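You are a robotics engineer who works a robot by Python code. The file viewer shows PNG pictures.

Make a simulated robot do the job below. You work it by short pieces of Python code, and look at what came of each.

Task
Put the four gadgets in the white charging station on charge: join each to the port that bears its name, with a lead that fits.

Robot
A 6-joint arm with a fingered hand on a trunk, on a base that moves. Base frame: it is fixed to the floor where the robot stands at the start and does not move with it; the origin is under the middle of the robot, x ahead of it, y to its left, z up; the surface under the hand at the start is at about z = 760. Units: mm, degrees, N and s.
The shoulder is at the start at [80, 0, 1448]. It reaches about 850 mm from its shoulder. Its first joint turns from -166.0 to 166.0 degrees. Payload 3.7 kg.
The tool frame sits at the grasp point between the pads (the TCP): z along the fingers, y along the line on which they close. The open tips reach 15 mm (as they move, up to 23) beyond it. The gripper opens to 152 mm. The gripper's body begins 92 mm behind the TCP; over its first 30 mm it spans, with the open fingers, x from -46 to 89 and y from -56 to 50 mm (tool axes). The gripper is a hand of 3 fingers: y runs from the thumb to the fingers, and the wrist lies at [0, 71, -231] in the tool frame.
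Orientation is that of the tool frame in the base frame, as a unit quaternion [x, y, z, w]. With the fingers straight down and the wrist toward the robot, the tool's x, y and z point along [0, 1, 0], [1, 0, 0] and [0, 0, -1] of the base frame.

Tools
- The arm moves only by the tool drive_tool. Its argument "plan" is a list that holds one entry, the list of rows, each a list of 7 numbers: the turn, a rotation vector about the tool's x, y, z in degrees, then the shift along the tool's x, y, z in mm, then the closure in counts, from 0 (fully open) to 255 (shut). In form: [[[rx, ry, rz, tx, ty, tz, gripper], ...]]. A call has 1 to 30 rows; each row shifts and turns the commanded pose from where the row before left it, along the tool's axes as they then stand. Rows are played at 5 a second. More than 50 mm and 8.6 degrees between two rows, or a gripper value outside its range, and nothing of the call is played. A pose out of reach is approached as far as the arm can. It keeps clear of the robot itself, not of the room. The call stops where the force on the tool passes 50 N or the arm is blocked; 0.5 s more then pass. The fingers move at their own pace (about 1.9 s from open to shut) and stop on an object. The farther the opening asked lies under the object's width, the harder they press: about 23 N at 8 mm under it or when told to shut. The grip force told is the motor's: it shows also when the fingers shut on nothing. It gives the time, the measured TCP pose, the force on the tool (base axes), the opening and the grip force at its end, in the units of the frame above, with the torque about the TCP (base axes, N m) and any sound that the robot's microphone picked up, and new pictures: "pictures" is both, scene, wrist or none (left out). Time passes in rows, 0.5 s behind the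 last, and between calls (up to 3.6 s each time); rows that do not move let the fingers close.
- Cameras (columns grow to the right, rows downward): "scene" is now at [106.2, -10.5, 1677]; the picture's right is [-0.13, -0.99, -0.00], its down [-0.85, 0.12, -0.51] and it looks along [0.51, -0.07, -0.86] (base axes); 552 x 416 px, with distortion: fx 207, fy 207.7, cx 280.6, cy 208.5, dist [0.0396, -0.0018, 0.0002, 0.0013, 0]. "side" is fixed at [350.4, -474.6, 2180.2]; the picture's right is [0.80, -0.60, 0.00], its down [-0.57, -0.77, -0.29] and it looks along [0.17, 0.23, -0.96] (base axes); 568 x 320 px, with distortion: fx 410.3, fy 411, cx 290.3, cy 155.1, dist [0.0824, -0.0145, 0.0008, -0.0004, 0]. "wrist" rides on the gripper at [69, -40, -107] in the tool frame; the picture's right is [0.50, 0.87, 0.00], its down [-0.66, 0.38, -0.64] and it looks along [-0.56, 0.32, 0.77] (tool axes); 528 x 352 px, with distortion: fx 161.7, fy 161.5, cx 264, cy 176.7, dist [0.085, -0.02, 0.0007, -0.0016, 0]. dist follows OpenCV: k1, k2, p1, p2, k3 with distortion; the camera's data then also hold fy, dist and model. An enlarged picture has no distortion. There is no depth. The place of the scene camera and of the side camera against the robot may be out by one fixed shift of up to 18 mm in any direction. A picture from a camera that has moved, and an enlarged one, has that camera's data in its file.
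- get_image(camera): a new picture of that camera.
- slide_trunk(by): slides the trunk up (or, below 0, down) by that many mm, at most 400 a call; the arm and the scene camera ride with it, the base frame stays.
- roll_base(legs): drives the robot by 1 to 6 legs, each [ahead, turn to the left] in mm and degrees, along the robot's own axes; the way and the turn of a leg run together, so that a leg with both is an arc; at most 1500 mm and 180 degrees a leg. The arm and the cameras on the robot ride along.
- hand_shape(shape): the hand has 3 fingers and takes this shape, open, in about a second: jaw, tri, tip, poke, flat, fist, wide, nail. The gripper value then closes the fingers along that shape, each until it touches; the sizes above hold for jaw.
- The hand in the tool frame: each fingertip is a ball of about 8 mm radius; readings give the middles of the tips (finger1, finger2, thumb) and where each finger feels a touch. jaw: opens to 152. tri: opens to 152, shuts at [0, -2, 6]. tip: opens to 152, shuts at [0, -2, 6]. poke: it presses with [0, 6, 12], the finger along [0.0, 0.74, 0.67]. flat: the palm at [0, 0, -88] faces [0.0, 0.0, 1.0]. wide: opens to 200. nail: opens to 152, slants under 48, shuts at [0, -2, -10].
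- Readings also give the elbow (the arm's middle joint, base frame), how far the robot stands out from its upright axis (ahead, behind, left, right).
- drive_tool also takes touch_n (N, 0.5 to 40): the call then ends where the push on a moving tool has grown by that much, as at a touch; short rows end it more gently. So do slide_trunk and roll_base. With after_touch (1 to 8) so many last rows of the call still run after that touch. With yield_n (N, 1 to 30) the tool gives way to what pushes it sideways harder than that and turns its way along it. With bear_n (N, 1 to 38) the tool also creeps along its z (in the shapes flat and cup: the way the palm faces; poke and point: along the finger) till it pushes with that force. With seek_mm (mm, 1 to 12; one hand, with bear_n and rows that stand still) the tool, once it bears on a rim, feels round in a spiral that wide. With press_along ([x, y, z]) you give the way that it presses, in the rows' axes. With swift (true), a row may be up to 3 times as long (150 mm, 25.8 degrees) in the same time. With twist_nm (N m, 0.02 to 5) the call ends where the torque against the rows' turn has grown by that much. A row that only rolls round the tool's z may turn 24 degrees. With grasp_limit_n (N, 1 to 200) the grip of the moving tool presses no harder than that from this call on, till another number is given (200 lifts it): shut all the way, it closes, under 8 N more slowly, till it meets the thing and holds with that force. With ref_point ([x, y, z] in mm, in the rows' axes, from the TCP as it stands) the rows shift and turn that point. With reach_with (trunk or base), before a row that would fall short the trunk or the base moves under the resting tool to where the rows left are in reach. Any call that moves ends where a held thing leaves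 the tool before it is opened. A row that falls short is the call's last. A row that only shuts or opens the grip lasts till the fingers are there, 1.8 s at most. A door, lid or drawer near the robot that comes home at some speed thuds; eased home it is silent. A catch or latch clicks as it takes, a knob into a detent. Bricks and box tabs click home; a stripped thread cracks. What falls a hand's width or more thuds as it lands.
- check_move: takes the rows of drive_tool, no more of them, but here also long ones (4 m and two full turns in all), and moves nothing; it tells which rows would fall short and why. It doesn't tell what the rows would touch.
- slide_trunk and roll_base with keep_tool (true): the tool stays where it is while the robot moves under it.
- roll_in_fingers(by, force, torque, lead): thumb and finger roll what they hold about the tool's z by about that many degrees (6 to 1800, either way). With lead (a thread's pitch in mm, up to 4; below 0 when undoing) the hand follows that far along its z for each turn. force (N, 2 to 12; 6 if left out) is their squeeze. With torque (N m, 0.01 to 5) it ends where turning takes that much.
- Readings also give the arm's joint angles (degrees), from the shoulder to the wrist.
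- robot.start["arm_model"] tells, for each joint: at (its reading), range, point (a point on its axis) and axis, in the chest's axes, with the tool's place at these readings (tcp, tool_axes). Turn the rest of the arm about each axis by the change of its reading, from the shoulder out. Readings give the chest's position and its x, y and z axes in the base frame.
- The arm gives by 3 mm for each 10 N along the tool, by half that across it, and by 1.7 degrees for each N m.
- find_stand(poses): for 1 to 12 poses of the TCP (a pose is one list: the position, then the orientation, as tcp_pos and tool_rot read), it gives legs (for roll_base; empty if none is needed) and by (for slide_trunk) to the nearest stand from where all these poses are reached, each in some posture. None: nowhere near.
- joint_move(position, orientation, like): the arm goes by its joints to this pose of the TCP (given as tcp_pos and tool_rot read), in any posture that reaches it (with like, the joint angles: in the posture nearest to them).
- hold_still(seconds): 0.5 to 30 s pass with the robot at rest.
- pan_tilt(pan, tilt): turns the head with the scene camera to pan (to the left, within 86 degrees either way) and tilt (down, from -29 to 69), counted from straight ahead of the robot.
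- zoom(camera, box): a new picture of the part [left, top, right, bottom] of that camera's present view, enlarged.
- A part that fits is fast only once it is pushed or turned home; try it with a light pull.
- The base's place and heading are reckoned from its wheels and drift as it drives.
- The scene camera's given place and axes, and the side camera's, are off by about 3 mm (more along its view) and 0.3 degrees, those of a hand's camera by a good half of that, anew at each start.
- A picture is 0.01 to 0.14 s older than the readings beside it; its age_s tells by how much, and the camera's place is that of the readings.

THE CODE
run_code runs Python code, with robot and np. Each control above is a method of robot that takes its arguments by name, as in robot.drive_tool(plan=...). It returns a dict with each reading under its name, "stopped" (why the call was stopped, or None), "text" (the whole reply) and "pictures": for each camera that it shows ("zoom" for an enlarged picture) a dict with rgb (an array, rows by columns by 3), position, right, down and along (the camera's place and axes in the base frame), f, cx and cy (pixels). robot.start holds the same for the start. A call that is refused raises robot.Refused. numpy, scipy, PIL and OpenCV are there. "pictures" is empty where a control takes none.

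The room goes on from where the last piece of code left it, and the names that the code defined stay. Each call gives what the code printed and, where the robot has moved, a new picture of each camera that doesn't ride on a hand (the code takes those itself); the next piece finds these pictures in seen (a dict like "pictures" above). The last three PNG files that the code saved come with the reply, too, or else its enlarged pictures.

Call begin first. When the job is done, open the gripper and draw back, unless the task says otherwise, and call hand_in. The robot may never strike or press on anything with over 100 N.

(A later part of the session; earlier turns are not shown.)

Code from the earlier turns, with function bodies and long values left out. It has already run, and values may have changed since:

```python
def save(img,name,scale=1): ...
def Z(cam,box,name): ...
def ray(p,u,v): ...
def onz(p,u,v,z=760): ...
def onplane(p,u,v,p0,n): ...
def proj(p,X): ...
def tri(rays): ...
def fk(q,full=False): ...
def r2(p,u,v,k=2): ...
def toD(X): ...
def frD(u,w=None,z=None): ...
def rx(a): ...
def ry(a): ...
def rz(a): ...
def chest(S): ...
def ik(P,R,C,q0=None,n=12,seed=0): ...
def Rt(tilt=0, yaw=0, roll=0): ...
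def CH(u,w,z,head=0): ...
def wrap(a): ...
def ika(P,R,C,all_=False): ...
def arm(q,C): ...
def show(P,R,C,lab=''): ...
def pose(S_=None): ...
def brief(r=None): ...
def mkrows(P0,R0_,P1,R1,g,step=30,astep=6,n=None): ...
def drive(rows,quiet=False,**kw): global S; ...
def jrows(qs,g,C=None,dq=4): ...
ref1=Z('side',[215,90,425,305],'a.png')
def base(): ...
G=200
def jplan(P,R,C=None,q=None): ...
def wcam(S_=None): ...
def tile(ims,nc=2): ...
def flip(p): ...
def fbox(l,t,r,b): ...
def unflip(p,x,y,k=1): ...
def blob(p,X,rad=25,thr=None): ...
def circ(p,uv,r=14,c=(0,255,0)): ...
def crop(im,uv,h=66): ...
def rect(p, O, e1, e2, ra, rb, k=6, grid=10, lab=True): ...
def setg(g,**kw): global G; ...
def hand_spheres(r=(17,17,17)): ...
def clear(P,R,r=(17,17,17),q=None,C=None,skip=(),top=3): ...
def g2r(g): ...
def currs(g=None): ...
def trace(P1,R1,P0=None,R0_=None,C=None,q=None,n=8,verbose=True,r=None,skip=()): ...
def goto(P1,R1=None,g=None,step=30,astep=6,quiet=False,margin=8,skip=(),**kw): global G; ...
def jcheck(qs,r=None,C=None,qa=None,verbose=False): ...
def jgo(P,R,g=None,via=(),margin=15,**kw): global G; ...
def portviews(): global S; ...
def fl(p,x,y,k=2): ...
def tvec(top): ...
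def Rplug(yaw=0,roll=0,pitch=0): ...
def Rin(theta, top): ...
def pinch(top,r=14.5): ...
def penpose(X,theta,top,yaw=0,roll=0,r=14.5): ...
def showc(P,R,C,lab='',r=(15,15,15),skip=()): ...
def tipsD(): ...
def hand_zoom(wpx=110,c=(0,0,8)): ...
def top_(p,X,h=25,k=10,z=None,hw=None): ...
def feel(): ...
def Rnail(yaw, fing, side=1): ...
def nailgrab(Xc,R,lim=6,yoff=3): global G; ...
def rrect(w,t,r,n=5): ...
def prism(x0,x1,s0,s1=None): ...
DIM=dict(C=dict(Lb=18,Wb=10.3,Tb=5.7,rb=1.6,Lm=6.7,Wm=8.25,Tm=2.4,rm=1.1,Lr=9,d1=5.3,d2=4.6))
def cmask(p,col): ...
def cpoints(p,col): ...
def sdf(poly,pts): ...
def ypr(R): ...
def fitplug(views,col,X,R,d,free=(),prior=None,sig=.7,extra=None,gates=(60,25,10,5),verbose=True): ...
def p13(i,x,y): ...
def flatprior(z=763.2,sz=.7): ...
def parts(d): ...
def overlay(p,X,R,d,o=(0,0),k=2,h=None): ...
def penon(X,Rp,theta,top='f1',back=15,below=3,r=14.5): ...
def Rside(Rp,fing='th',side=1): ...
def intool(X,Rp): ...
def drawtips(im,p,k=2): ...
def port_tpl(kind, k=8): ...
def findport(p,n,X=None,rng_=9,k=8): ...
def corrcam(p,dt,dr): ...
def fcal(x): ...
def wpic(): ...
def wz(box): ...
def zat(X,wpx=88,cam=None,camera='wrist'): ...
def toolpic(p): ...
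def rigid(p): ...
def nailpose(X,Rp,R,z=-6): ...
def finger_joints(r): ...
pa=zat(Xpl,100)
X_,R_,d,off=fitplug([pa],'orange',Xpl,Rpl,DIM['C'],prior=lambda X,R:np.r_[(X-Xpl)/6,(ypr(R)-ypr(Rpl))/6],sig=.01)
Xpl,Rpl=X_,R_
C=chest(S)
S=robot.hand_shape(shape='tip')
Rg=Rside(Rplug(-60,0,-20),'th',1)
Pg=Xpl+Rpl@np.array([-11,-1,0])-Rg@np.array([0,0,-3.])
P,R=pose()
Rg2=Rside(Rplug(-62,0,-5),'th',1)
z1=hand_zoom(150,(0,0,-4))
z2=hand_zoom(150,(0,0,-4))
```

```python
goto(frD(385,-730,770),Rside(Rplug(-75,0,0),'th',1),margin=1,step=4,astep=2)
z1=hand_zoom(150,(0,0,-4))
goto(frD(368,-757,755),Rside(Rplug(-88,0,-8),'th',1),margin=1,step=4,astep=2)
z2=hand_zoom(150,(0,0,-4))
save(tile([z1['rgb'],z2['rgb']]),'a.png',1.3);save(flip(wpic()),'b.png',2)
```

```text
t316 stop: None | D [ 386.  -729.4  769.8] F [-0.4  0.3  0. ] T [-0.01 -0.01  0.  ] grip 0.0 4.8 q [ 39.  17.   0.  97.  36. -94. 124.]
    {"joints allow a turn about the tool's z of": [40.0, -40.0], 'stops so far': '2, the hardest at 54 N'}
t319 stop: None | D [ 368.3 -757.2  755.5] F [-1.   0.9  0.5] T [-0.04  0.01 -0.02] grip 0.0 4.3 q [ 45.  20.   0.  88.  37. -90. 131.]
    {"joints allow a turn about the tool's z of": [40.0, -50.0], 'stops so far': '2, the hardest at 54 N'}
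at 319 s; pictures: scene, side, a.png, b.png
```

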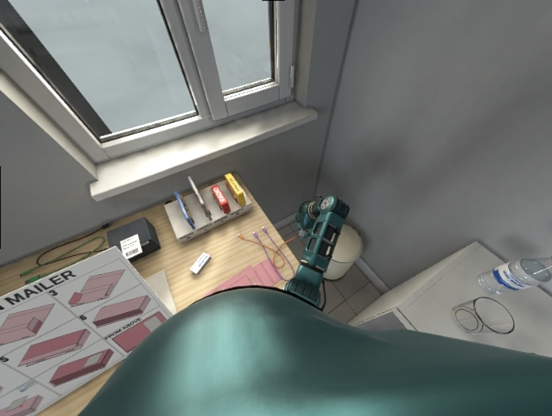

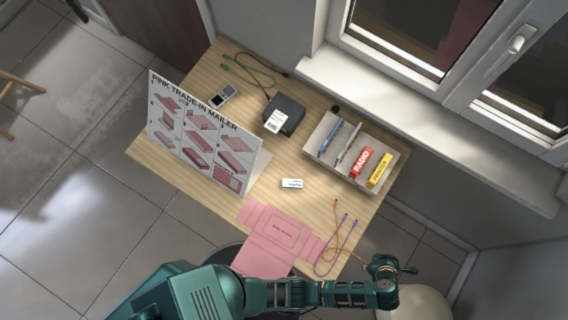

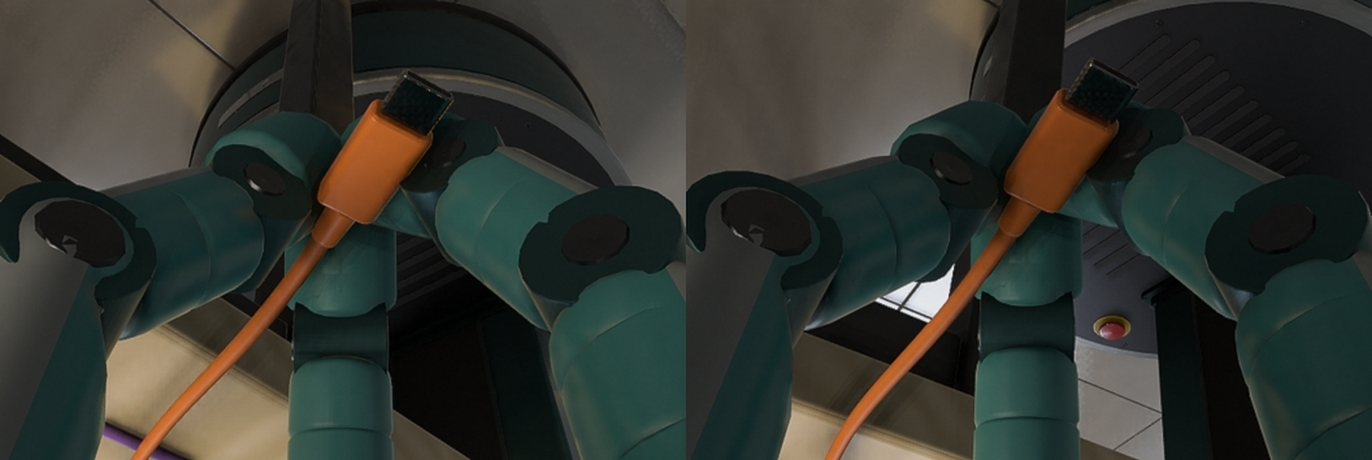

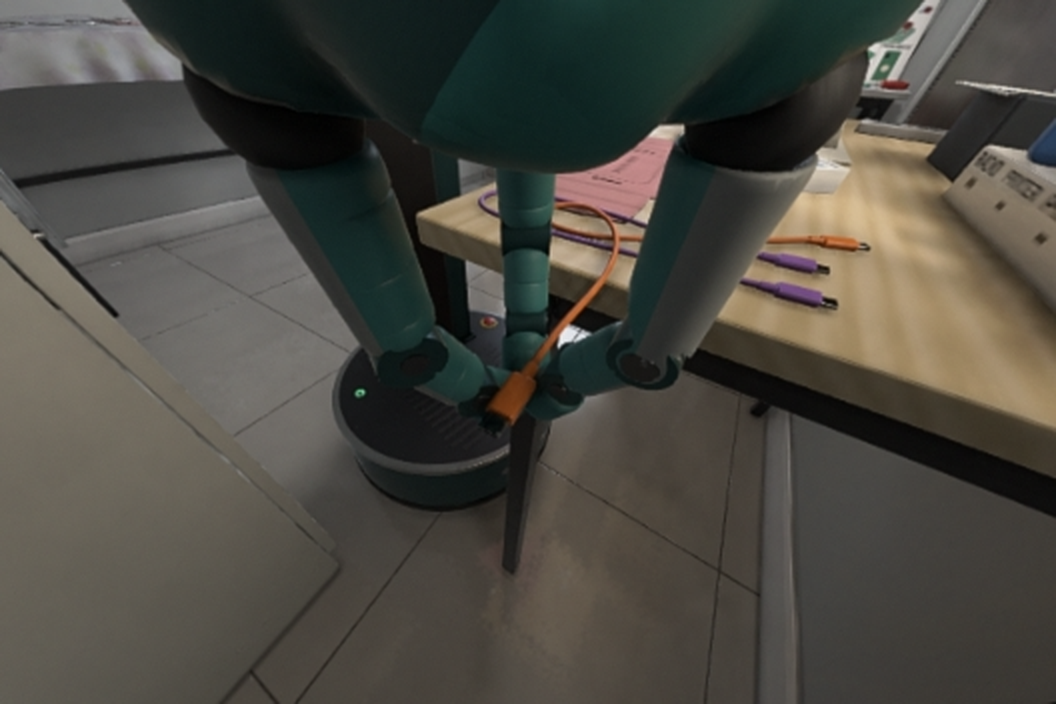

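```python
goto(frD(372,-750,715),Rside(Rplug(-85,0,-22),'th',1),margin=1,step=4,astep=2)
setg(215,grasp_limit_n=200);setg(170);S=robot.hold_still(seconds=1.5)
save(flip(wpic()),'b.png',2)
z=Z('side',[300,210,420,300],'a.png')
```

```text
t321 stop: None | D [ 371.8 -749.4  715.6] F [-0.6 -0.1  0.3] T [-0.01  0.01  0.  ] grip 0.0 4.2 q [ 47.  29.   0.  62.  45. -89. 125.]
    {"joints allow a turn about the tool's z of": [40.0, -40.0], 'stops so far': '2, the hardest at 54 N'}
at 325 s; pictures: scene, side, b.png, a.png
```

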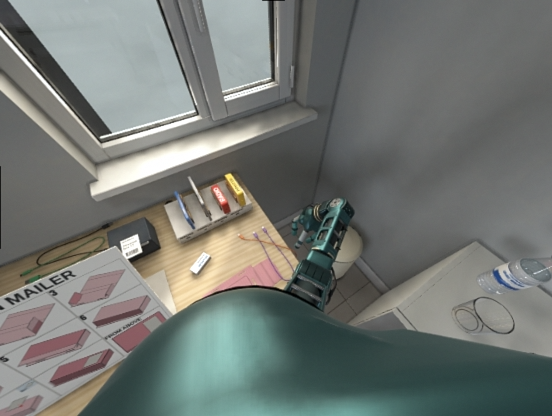

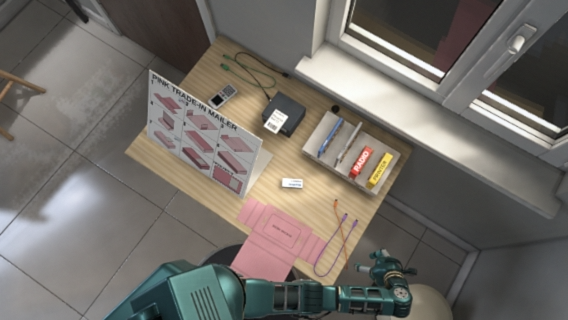

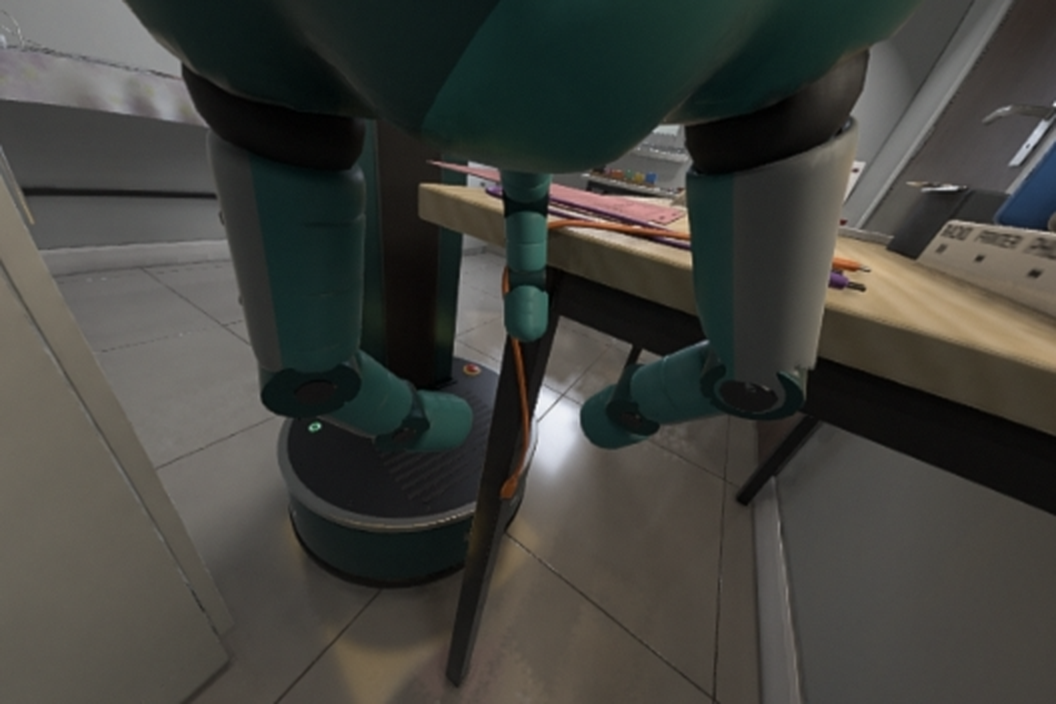

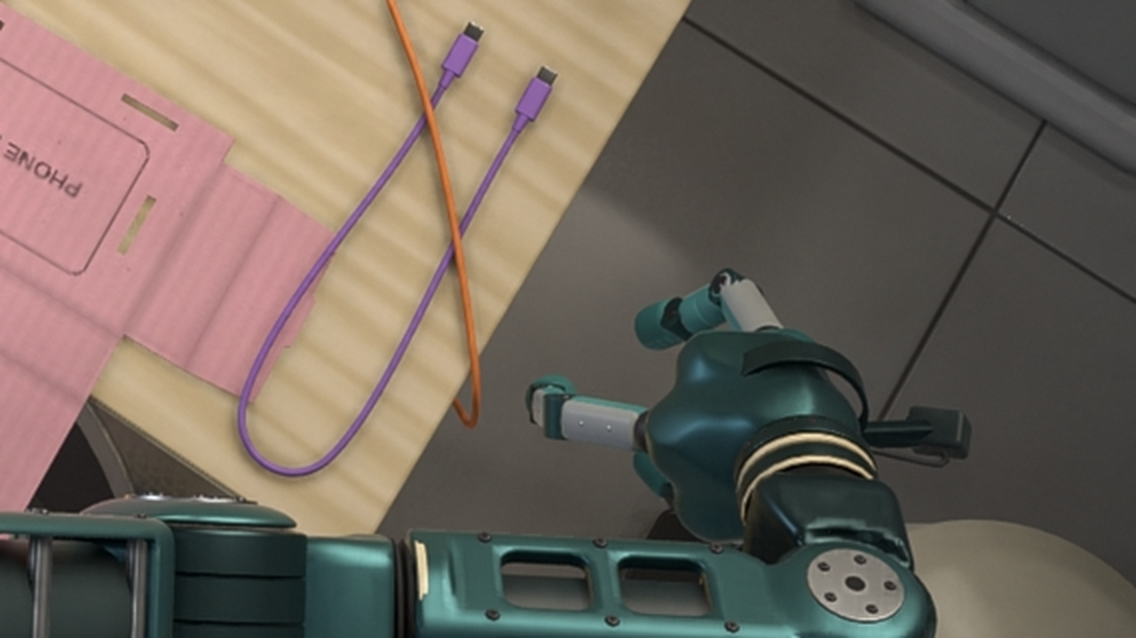

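```python
a=zat(frD(450,-570,763),94,camera='side')
S=robot.hold_still(seconds=1.5)
b=zat(frD(450,-570,763),94,camera='side')
save(tile([top_(x,frD(465,-555,763),45,6,763) for x in (ref1,a,b)],3),'a.png')
cam=wpic();o,d=fl(cam,508,490);print(toD(o),toD(d))
p=zat(o+d*300,88);save(flip(p),'b.png',1.5)
```

```text
[ 420.61 -848.57  789.52] [-0.24  0.55 -0.8 ]
at 327 s; pictures: scene, side, a.png, b.png
```

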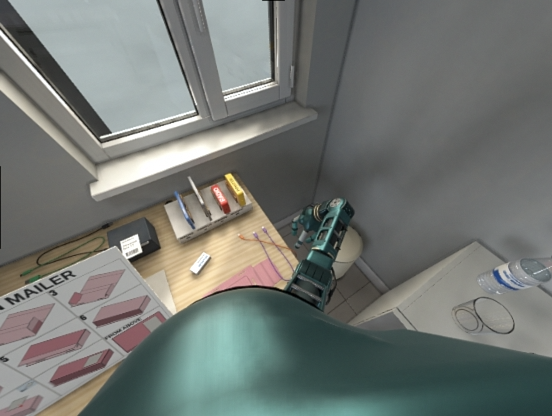

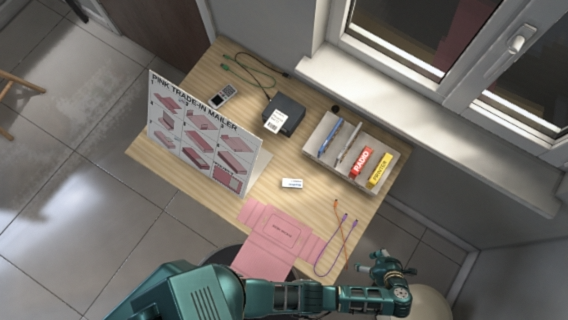

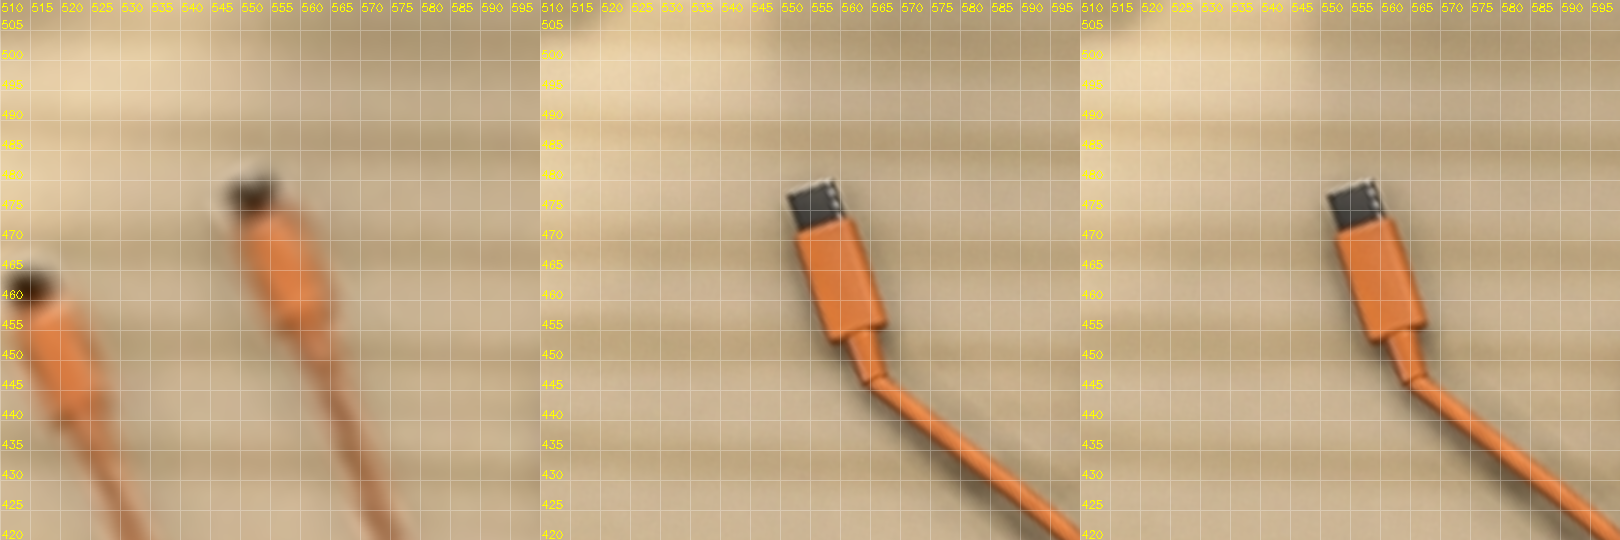

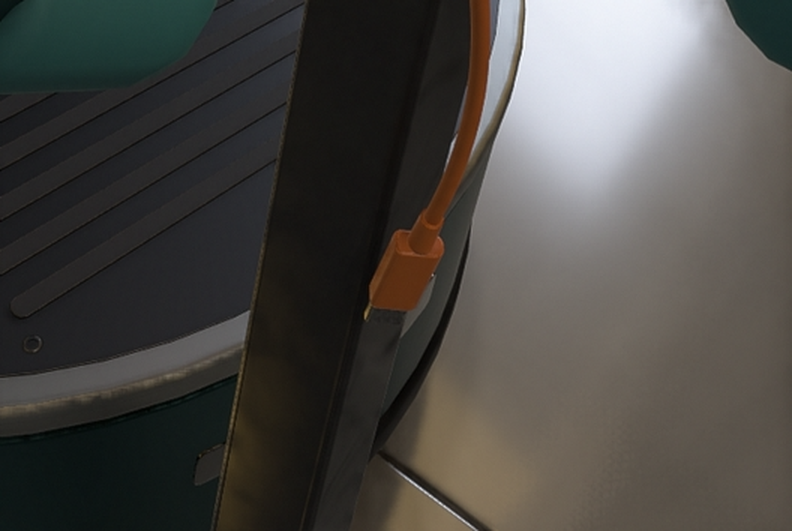

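```python
P,R=pose()
goto(P+frD(15,-15,60),R,margin=5,quiet=True)
goto(frD(410,-720,830),Rnail(-65,'th',1),margin=8,quiet=True)
S=robot.hand_shape(shape='nail');setg(195)
S=robot.slide_trunk(by=150,keep_tool=True);brief();base()
Rn=Rnail(15,'th',1)
goto(frD(460,-560,820),Rn,margin=8)
goto(frD(472,-546,792),Rn,margin=8,touch_n=5);S=robot.hold_still(seconds=.5)
def locflat(col,kind,X,yaw,wpx=110,z=None):
    d=DIM[kind];z=z or 760+d['Tb']/2
    p=rigid(zat(X,wpx))
    X_,R_,d,off=fitplug([p],col,X,Rplug(yaw),d,prior=flatprior(z,.3),sig=.01)
    return X_,R_,overlay(p,X_,R_,d,off[0],2,300)
X_,R_,im=locflat('orange','C',frD(482,-542,763),15);save(im,'a.png')
```

```text
t336 stop: None | D [ 411.3 -719.6  826.4] F [-0.3 -0.1 -0.2] T [ 0.    0.01 -0.03] grip 36.0 0.0 q [ 36.  19.   0.  74.  39. -81. 106.]
    {'stops so far': '2, the hardest at 54 N'}
base D [ -10. -437.] head D -11.2 chest [  -8. -436. 1390.] out [569.0, 268.0, 304.0, 304.0]
t339 stop: None | D [ 459.  -559.5  820.9] F [ 0.2  0.8 -0.2] T [-0.    0.02  0.03] grip 36.0 0.1 q [  12.   27.    0.   60.   32. -111.   57.]
    {"joints allow a turn about the tool's z of": [110.0, -10.0], 'stops so far': '2, the hardest at 54 N'}
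t341 stop: None | D [ 472.1 -545.6  792.1] F [-0.1  0.7  0.2] T [-0.01  0.01  0.04] grip 36.0 0.1 q [  10.   31.    0.   46.   32. -101.   54.]
    {"joints allow a turn about the tool's z of": [110.0, -40.0], 'stops so far': '2, the hardest at 54 N'}
fit D [ 484.7 -540.   763.2] ypr [20.2 -0.2  0.1] n [145] cost 3.9 sd [0.24 0.27 0.3  0.5  0.69 0.69] {} off mm [[-0.0, 0.0]]
at 341 s; pictures: scene, side, a.png
```

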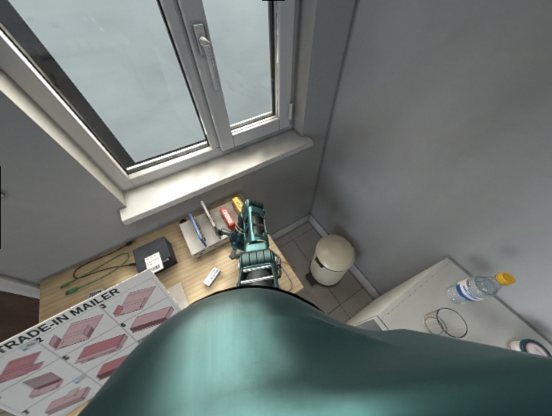

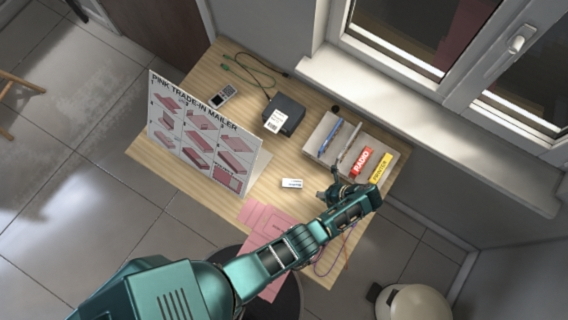

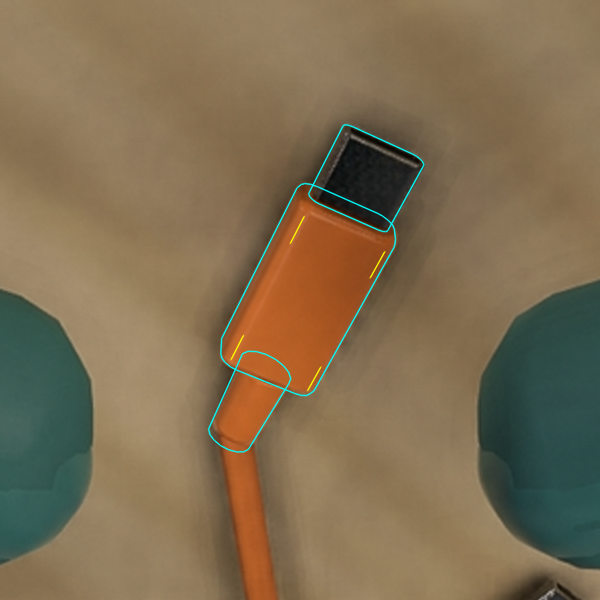

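```python
Xo,Ro=X_,R_
Rn=Rnail(20,'th',-1)
goto(frD(440,-540,830),Rnail(0,'th',1),quiet=True)
q1=jplan(frD(450,-520,835),Rn);print(q1,jcheck([q1]))
via=[[0,-2,0,100,0,-85,0]]
print(jcheck(via+[q1]))
via=[[0,-2,0,100,0,-85,150]]
for w_ in (-330,-400):
  for yaw in (40,55): showc(frD(435,w_,778),Rnail(yaw,'th',-1),chest(S),'box',(25,25,25),('ear','desk'))
```

```text
[ -10.82    9.52    0.     89.12  -37.3   -83.87 -111.29] (2.5, 'radio', 'f2')
(32.7, 'reader', 'f2')
box [-40.  12.   0.  73. -40. -79. -96.] 36 [ 163. -400. 1065.] [ 390. -276. 1009.] [(-24.4, 'sign', 'wrist'), (18.2, 'signfoot', 'f2'), (71.2, 'lp', 'f2')]
box [ -39.    9.    0.   78.  -37.  -70. -109.] 45 [ 148. -410. 1060.] [ 377. -289. 1009.] [(-14.6, 'sign', 'wrist'), (17.8, 'signfoot', 'f2'), (66.9, 'station', 'th')]
box [ -29.    7.    0.   80.  -38.  -74. -105.] 41 [ 143. -427. 1057.] [ 390. -346. 1009.] [(21.8, 'sign', 'wrist'), (61.7, 'signfoot', 'f2'), (78.1, 'station', 'th')]
box [ -28.    4.    0.   84.  -34.  -65. -120.] 50 [ 128. -434. 1054.] [ 377. -359. 1009.] [(39.3, 'sign', 'wrist'), (59.3, 'signfoot', 'f2'), (66.9, 'station', 'th')]
at 342 s; pictures: scene, side
```

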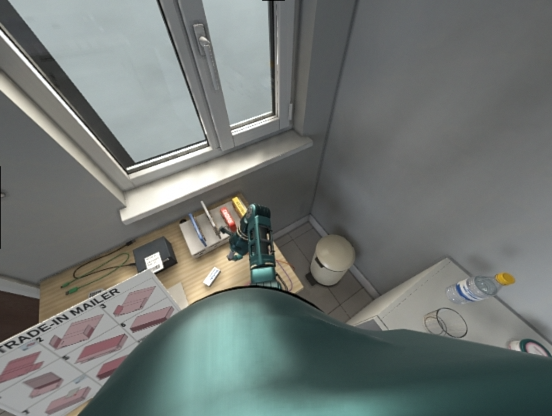

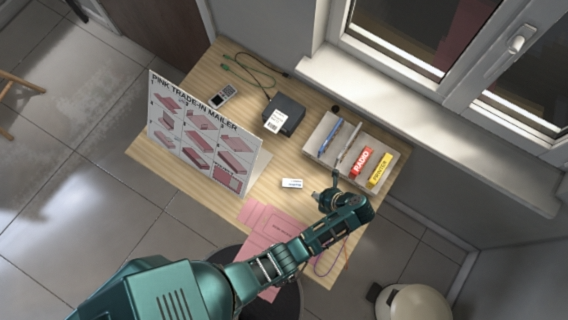

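```python
via=[[0,-2,0,100,0,-85,0]]
jgo(frD(450,-470,835),Rn,via=via)
S=robot.hold_still(seconds=.5)
e1=zat(frD(445,-400,770),170)
goto(frD(450,-530,820),Rn,quiet=True);S=robot.hold_still(seconds=.5)
e2=zat(frD(445,-400,770),170)
save(tile([top_(e,frD(445,-400,770),55,6,776) for e in (e1,e2)]),'a.png')
save(tile([flip(e1),flip(e2)]),'b.png',1.3)
goto(frD(472,-543,792),Rn,margin=8,touch_n=5);S=robot.hold_still(seconds=.5)
Xo,Ro,im=locflat('orange','C',Xo,20);save(im,'c.png')
```

```text
t353 stop: None | D [ 448.5 -470.3  834. ] F [ 0.   0.4 -0.1] T [-0.   -0.01  0.02] grip 36.0 0.0 q [ -19.   10.    0.   88.  -39.  -88. -105.]
    {"joints allow a turn about the tool's z of": [50.0, -60.0], 'stops so far': '2, the hardest at 54 N'}
t357 stop: None | D [ 472.7 -544.5  792.9] F [ 0.5 -0.1  0.5] T [-0.   -0.01 -0.01] grip 36.0 0.0 q [  -7.   14.    0.   74.  -38.  -73. -107.]
    {"joints allow a turn about the tool's z of": [290.0, -50.0], 'stops so far': '2, the hardest at 54 N'}
fit D [ 487.2 -540.7  763.2] ypr [20.6 -0.  -0. ] n [148] cost 5.2 sd [0.23 0.27 0.3  0.5  0.7  0.71] {} off mm [[-0.0, 0.0]]
at 357 s; pictures: scene, side, a.png, b.png, c.png
```

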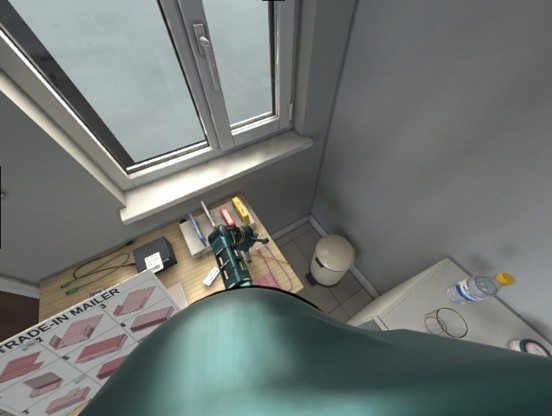

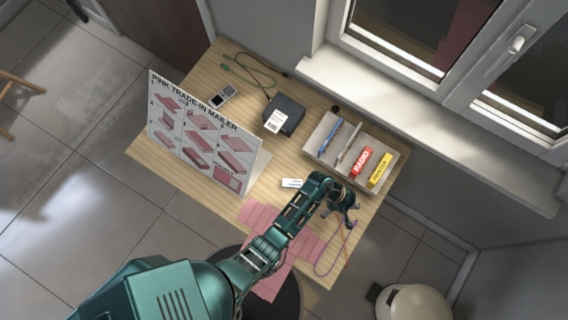

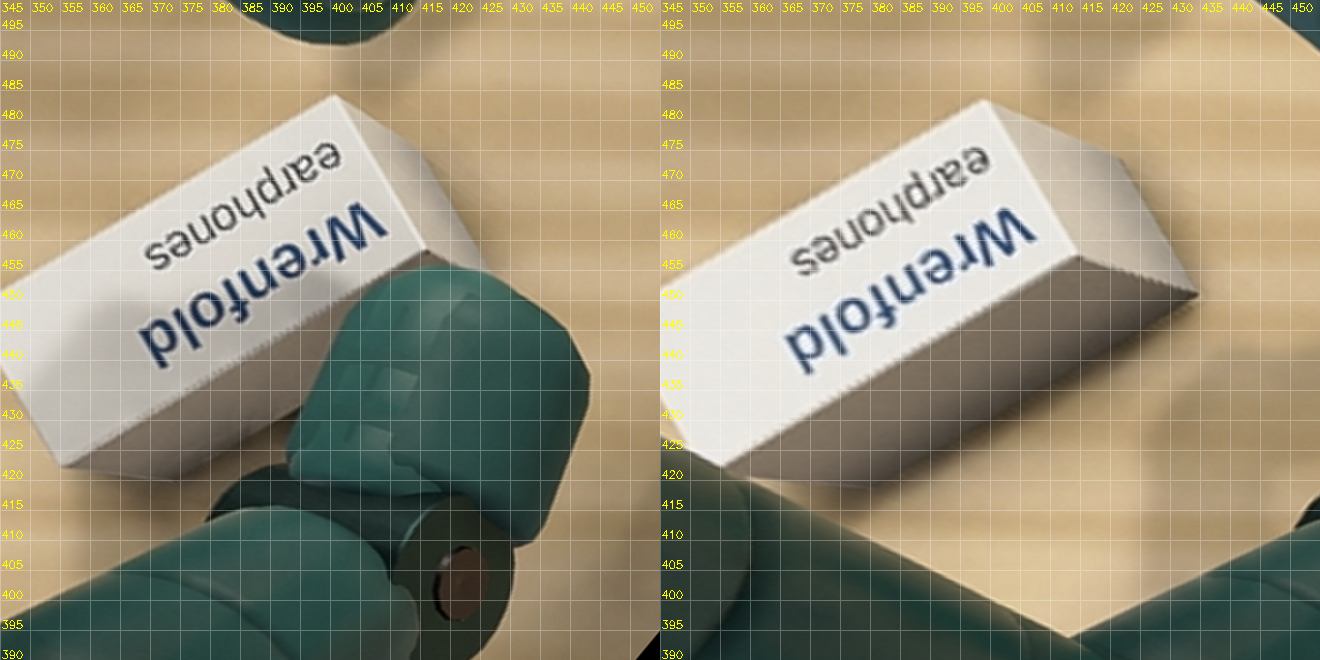

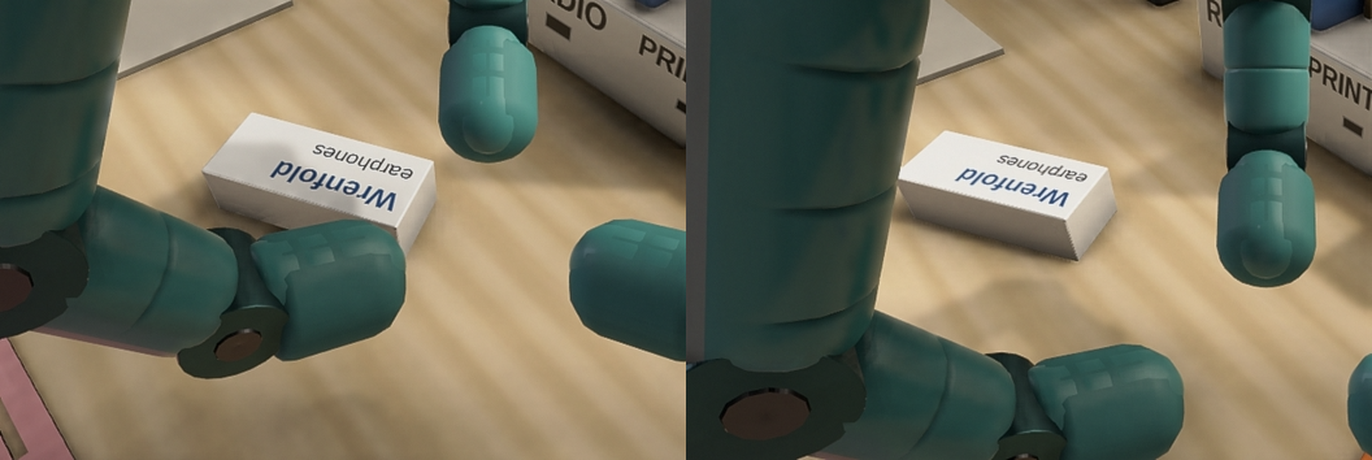

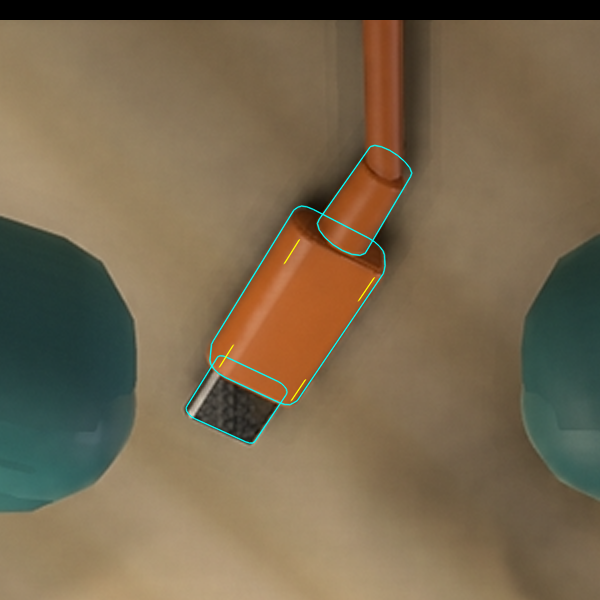

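```python
def fromtop(p,u,w,z): 
    X=frD(u,w,z);d=X-p['position'];return p['position'],d/np.linalg.norm(d)
o,d=fromtop(e2,451,-434.5,776);B=o+d*(760-o[2])/d[2];o,d=fromtop(e2,457.5,-414.7,776)
t=((B-o)[:2]@d[:2])/(d[:2]@d[:2]);print('bottom',toD(B),'top',toD(o+t*d))
print(toD(tri([fromtop(e1,458.3,-416,776),fromtop(e2,457.5,-414.7,776)])[0]),toD(tri([fromtop(e1,484,-400.7,776),fromtop(e2,483.3,-399,776)])[0]))
nailgrab(frD(477.3,-543.6,766),Rn)
P,R=pose();goto(P+[0,0,24],R,step=6,margin=0,skip=('desk',));feel()
z2=hand_zoom(130,(0,0,0));save(z2['rgb'],'a.png',1.5)
```

```text
bottom [ 456.25 -417.92  760.  ] top [ 456.46 -417.98  778.81]
[ 456.75 -418.28  779.18] [ 481.51 -404.    780.07]
t359 stop: None | D [ 473.5 -539.4  770. ] F [ 0.4  0.1 -0.3] T [ 0.01  0.04 -0.02] grip 36.0 0.0 q [  -8.   16.    0.   66.  -40.  -69. -103.]
    {"joints allow a turn about the tool's z of": [70.0, -50.0], 'stops so far': '2, the hardest at 54 N'}
t362 stop: stopped in row 14: the force on the tool changed by as much as was asked; the commanded pose now lies on the row's line, as far along as the tool got | D [ 477.  -542.4  758.3] F [-0.2  0.4 -0.3] T [ 0.02 -0.01  0.  ] grip 35.8 0.0 q [  -8.   17.    0.   61.  -40.  -66. -100.]
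    {'touch': [[19.7, 14.1, -2.5], None, None], "joints allow a turn about the tool's z of": [60.0, -50.0], 'stops so far': '2, the hardest at 54 N', 'stopped in row 14': "the force on the tool changed by as much as was asked; the commanded pose now lies on the row's line, as far along as the tool got"}
tips [[23.3, 13.0, -10.2], [-23.1, 12.6, -10.1], [-0.9, -26.3, -9.8]] touch [[19.7, 14.1, -2.5], None, None]
  tipsD [[450.7, -537.9, 768.5], [494.5, -522.8, 768.4], [486.6, -566.9, 768.1]]  touchD [[453.7, -535.6, 760.8], None, None]
t365 stop: None | D [ 475.8 -542.   758.1] F [0.2 0.3 2.3] T [-0.03  0.    0.04] grip 13.9 5.5 q [  -8.   17.    0.   61.  -40.  -66. -100.]
    {'mean force': [0.29, -0.04, 2.73], 'touch': [[7.2, 0.8, -5.7], [-8.9, -1.0, -5.3], [-1.8, -9.6, -7.7]], "joints allow a turn about the tool's z of": [60.0, -50.0], 'stops so far': '2, the hardest at 54 N'}
tips [[11.4, 6.8, -11.3], [-10.6, 6.7, -11.0], [0.2, -15.4, -10.5]] touch [[7.2, 0.8, -5.7], [-8.9, -1.0, -5.3], [-1.8, -9.6, -7.7]]
  tipsD [[462.8, -539.4, 769.4], [483.5, -532.2, 769.1], [480.7, -556.6, 768.6]]  touchD [[468.7, -543.7, 763.8], [484.5, -540.0, 763.4], [480.7, -550.5, 765.8]]
t367 stop: None | D [ 476.5 -541.8  778.6] F [1.1 0.2 0.1] T [-0.03 -0.03  0.01] grip 11.9 4.1 q [  -8.   16.    0.   68.  -39.  -71. -104.]
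    {'touch': [[6.4, 0.3, -5.2], [-9.5, -0.5, -5.1], [-2.1, -9.0, -4.2]], "joints allow a turn about the tool's z of": [80.0, -50.0], 'stops so far': '2, the hardest at 54 N'}
tips [[11.8, 6.4, -11.1], [-10.6, 6.7, -11.0], [-0.3, -15.2, -9.1]] touch [[6.4, 0.3, -5.2], [-9.5, -0.5, -5.1], [-2.1, -9.0, -4.2]]
  tipsD [[463.3, -539.7, 789.7], [484.3, -531.9, 789.6], [481.9, -556.0, 787.7]]  touchD [[470.4, -543.6, 783.8], [485.7, -539.1, 783.7], [481.5, -549.6, 782.8]]
at 367 s; pictures: scene, side, a.png
```

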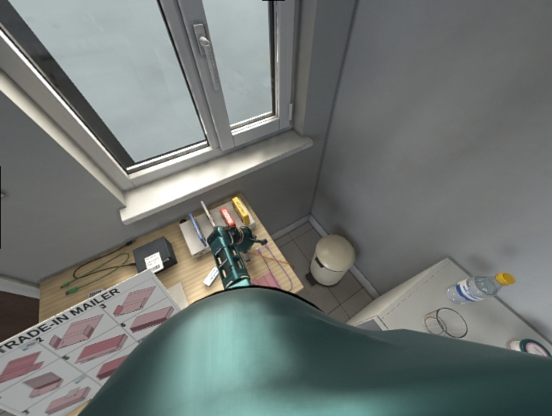

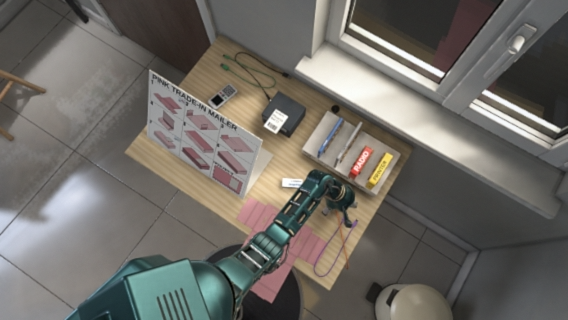

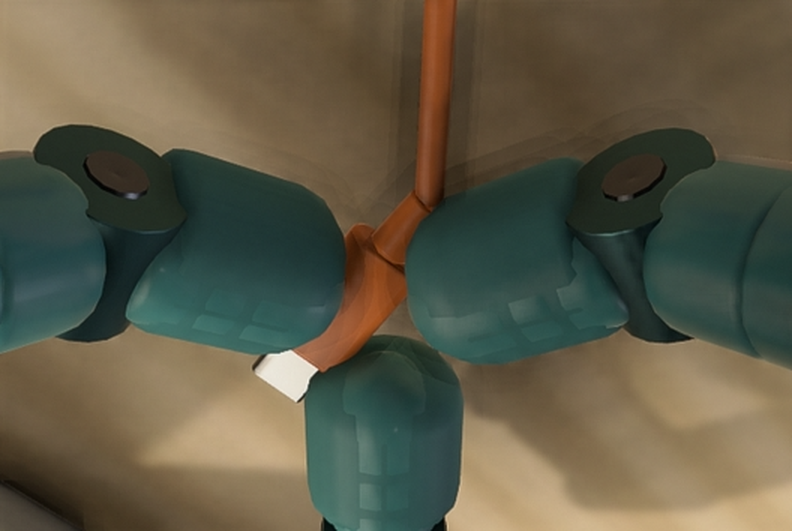

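```python
def Rn_(yaw,pitch=0,f='th',side=-1,roll=0): return Rside(Rplug(yaw,roll,pitch),f,side)
goto(frD(440,-530,880),Rn_(40,8),step=15,astep=4,grasp_limit_n=8)
S=robot.slide_trunk(by=80,keep_tool=True)
goto(frD(400,-490,1030),Rn_(50,25),step=15,astep=4);feel()
print(trace(frD(390,-450,1170),Rn_(50,40),n=4))
z=Z('side',[270,130,430,300],'a.png');save(flip(wpic()),'b.png',2)
```

```text
t369 stop: None | D [ 437.9 -529.5  882.8] F [-0.5 -0.3 -0.5] T [-0.02  0.02 -0.05] grip 10.4 5.6 q [  -3.    2.    0.  109.  -21.  -75. -137.]
    {'touch': [[7.5, 1.5, -4.7], [-8.7, -1.4, -6.1], [-3.3, -9.5, -4.2]], "joints allow a turn about the tool's z of": [60.0, -30.0], 'stops so far': '2, the hardest at 54 N'}
t373 stop: None | D [ 400.1 -488.3 1031.5] F [ 0.1  0.1 -0.8] T [-0.01  0.03  0.  ] grip 10.3 5.4 q [   6.   -8.    0.  131.    3.  -76. -148.]
    {'touch': [[6.5, 0.3, -3.6], [-9.4, 0.5, -6.1], [-2.8, -9.0, -3.3]], "joints allow a turn about the tool's z of": [60.0, -20.0], 'stops so far': '2, the hardest at 54 N'}
tips [[10.9, 6.4, -10.2], [-11.3, 5.4, -10.0], [-0.3, -15.2, -9.1]] touch [[6.5, 0.3, -3.6], [-9.4, 0.5, -6.1], [-2.8, -9.0, -3.3]]
  tipsD [[386.1, -495.1, 1036.1], [399.8, -480.2, 1045.3], [409.5, -500.8, 1039.9]]  touchD [[395.2, -493.9, 1032.0], [403.5, -483.4, 1041.0], [407.8, -493.2, 1035.7]]
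   0.25 [   7.   -8.    0.  137.    6.  -82. -146.] 10 [  59. -447. 1129.] [ 272. -518. 1268.] [(176.6, 'sign', 'f2'), (211.6, 'reader', 'th')]
   0.5 [   8.   -6.    0.  143.    9.  -87. -144.] 4 [  68. -450. 1129.] [ 261. -518. 1295.] [(185.7, 'sign', 'f2'), (239.0, 'reader', 'th')]
   0.75 [   9.   -4.    0.  148.   12.  -93. -140.] -1 [  81. -455. 1129.] [ 251. -518. 1321.] [(200.8, 'sign', 'f2'), (268.1, 'reader', 'th')]
   1.0 [  10.   -0.    0.  153.   16. -100. -136.] -6 [  99. -462. 1131.] [ 241. -518. 1347.] [(220.8, 'sign', 'f2'), (298.4, 'reader', 'th')]
(np.float64(-6.054962461885822), (176.6, 'sign', 'f2'))
at 374 s; pictures: scene, side, a.png, b.png
```

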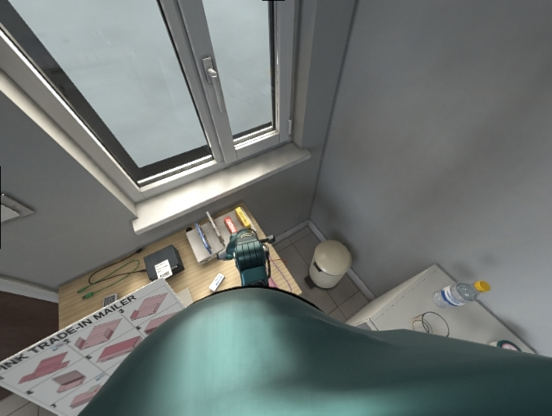

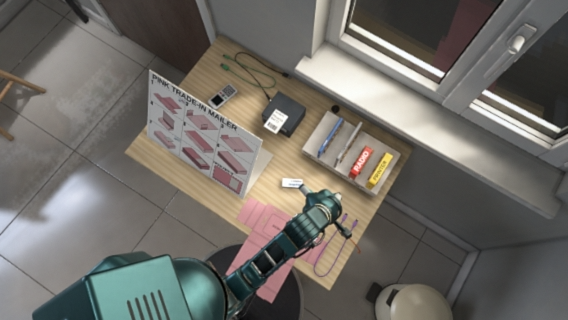

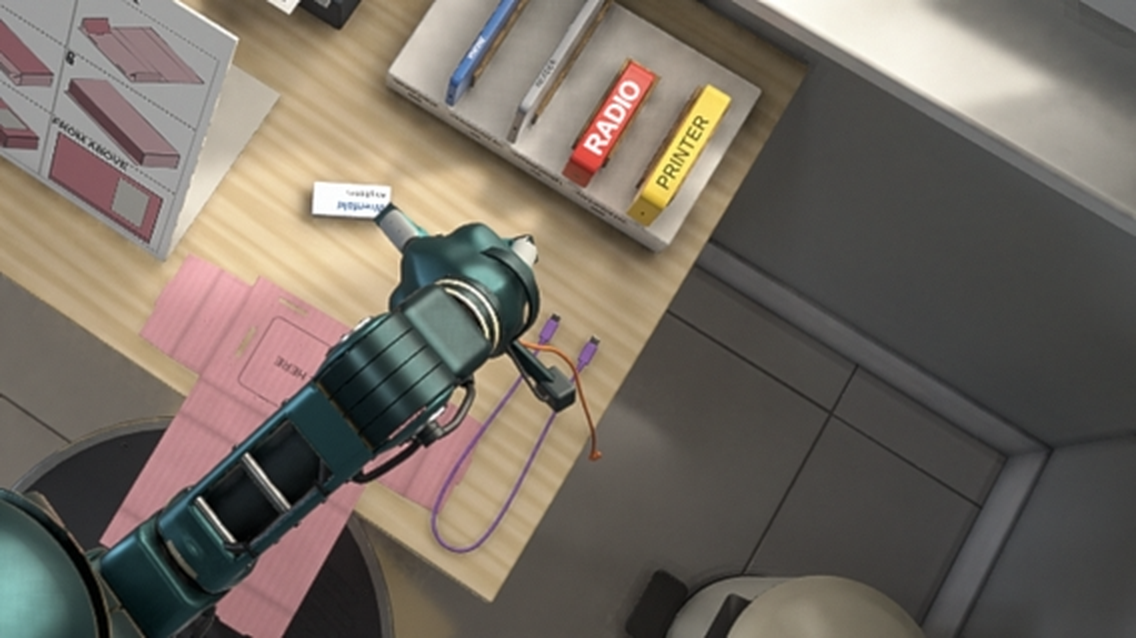

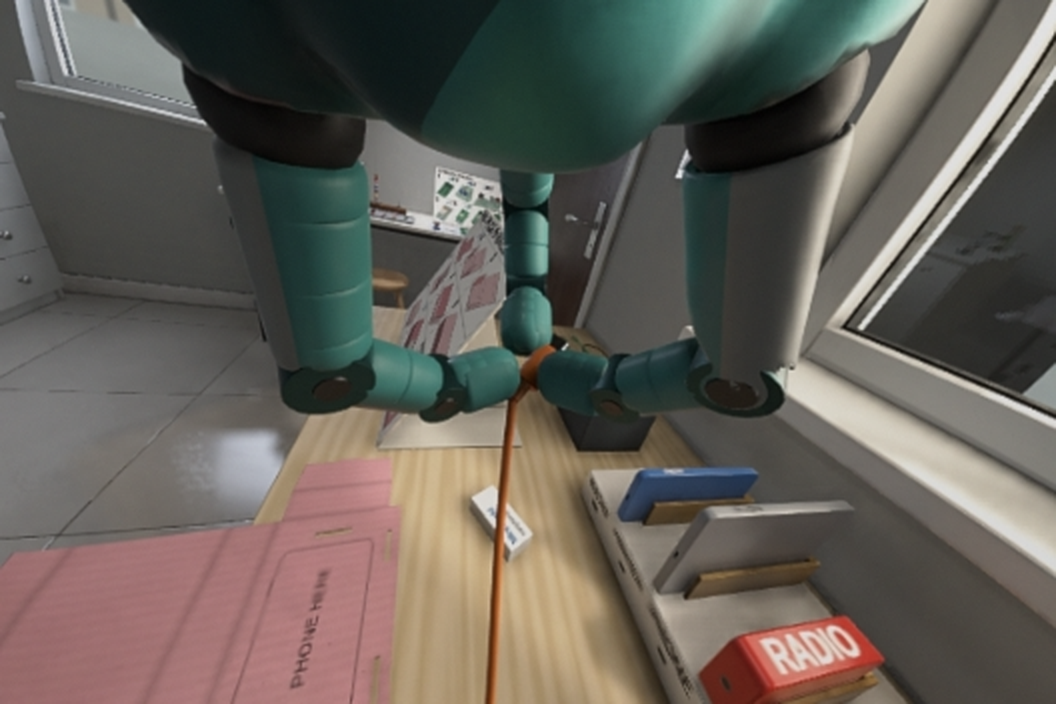

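```python
print(trace(frD(470,-480,1180),Rn_(40,40),n=3))
print(trace(frD(490,-480,1320),Rn_(30,55),frD(470,-480,1180),Rn_(40,40),n=3))
```

```text
0.33 [   6.   -3.    0.  136.    4.  -84. -142.] 11 [  85. -455. 1129.] [ 292. -520. 1280.] [(182.2, 'sign', 'f2'), (209.8, 'reader', 'th')]
   0.67 [   6.    3.    0.  139.    4.  -91. -136.] 8 [ 122. -466. 1133.] [ 301. -521. 1319.] [(204.7, 'sign', 'f2'), (242.0, 'reader', 'th')]
   1.0 [   5.   10.    0.  141.    3.  -98. -129.] 6 [ 162. -478. 1143.] [ 311. -521. 1357.] [(235.6, 'sign', 'f1'), (279.7, 'reader', 'f1')]
(np.float64(5.7914565964307485), (182.2, 'sign', 'f2'))
   0.33 [   5.   16.    0.  145.    3. -104. -124.] 2 [ 190. -486. 1153.] [ 303. -520. 1389.] [(260.9, 'sign', 'f1'), (290.2, 'wall', 'th')]
   0.67 [   5.   22.    0.  149.    2. -110. -119.] -2 [ 223. -496. 1169.] [ 296. -517. 1421.] [(274.6, 'sign', 'arm'), (286.3, 'wall', 'th')]
   1.0 [   5.   29.    0.  151.    0. -116. -114.] -4 [ 258. -504. 1190.] [ 291. -513. 1452.] [(267.2, 'sign', 'arm'), (282.4, 'wall', 'th')]
(np.float64(-4.212746421834055), (260.9, 'sign', 'f1'))
at 374 s; pictures: none, as the robot has not moved
```

```python
goto(frD(480,-490,1170),Rn_(40,35),step=12,astep=3)
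goto(frD(530,-500,1290),Rn_(30,45),step=10,astep=3);S=robot.hold_still(seconds=3);feel()
S=robot.pan_tilt(pan=-10,tilt=50)
z=Z('side',[270,130,430,300],'a.png');z2=Z('scene',[180,130,380,300],'b.png');save(flip(wpic()),'c.png',2)
```

```text
t379 stop: None | D [ 482.2 -491.2 1168.5] F [0.  0.1 0.1] T [-0.02  0.02  0.01] grip 10.0 5.3 q [   4.   14.    0.  137.   -0.  -99. -132.]
    {'touch': [[7.2, 0.7, -4.1], [-9.3, -0.3, -5.6], [-3.6, -9.0, -2.6]], "joints allow a turn about the tool's z of": [20.0, -40.0], 'stops so far': '2, the hardest at 54 N'}
t382 stop: None | D [ 528.3 -501.4 1291.4] F [-0.7  0.6  0.5] T [-0.01 -0.01  0.03] grip 10.0 5.9 q [   3.   32.    0.  138.   -5. -113. -122.]
    {'touch': [[6.9, -0.8, -4.3], [-10.4, -0.8, -5.9], [-2.8, -8.7, -3.1]], "joints allow a turn about the tool's z of": [0.0, -60.0], 'stops so far': '2, the hardest at 54 N'}
tips [[9.5, 5.8, -10.0], [-11.3, 5.4, -10.0], [-0.3, -15.2, -9.1]] touch [[6.7, 0.7, -4.0], [-9.6, -1.0, -6.2], [-2.8, -9.0, -3.4]]
  tipsD [[513.1, -503.4, 1291.4], [526.0, -496.3, 1306.0], [530.2, -517.7, 1297.8]]  touchD [[521.0, -504.7, 1289.1], [530.5, -501.1, 1302.2], [532.1, -509.5, 1295.4]]
at 386 s; pictures: scene, side, a.png, b.png, c.png
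```

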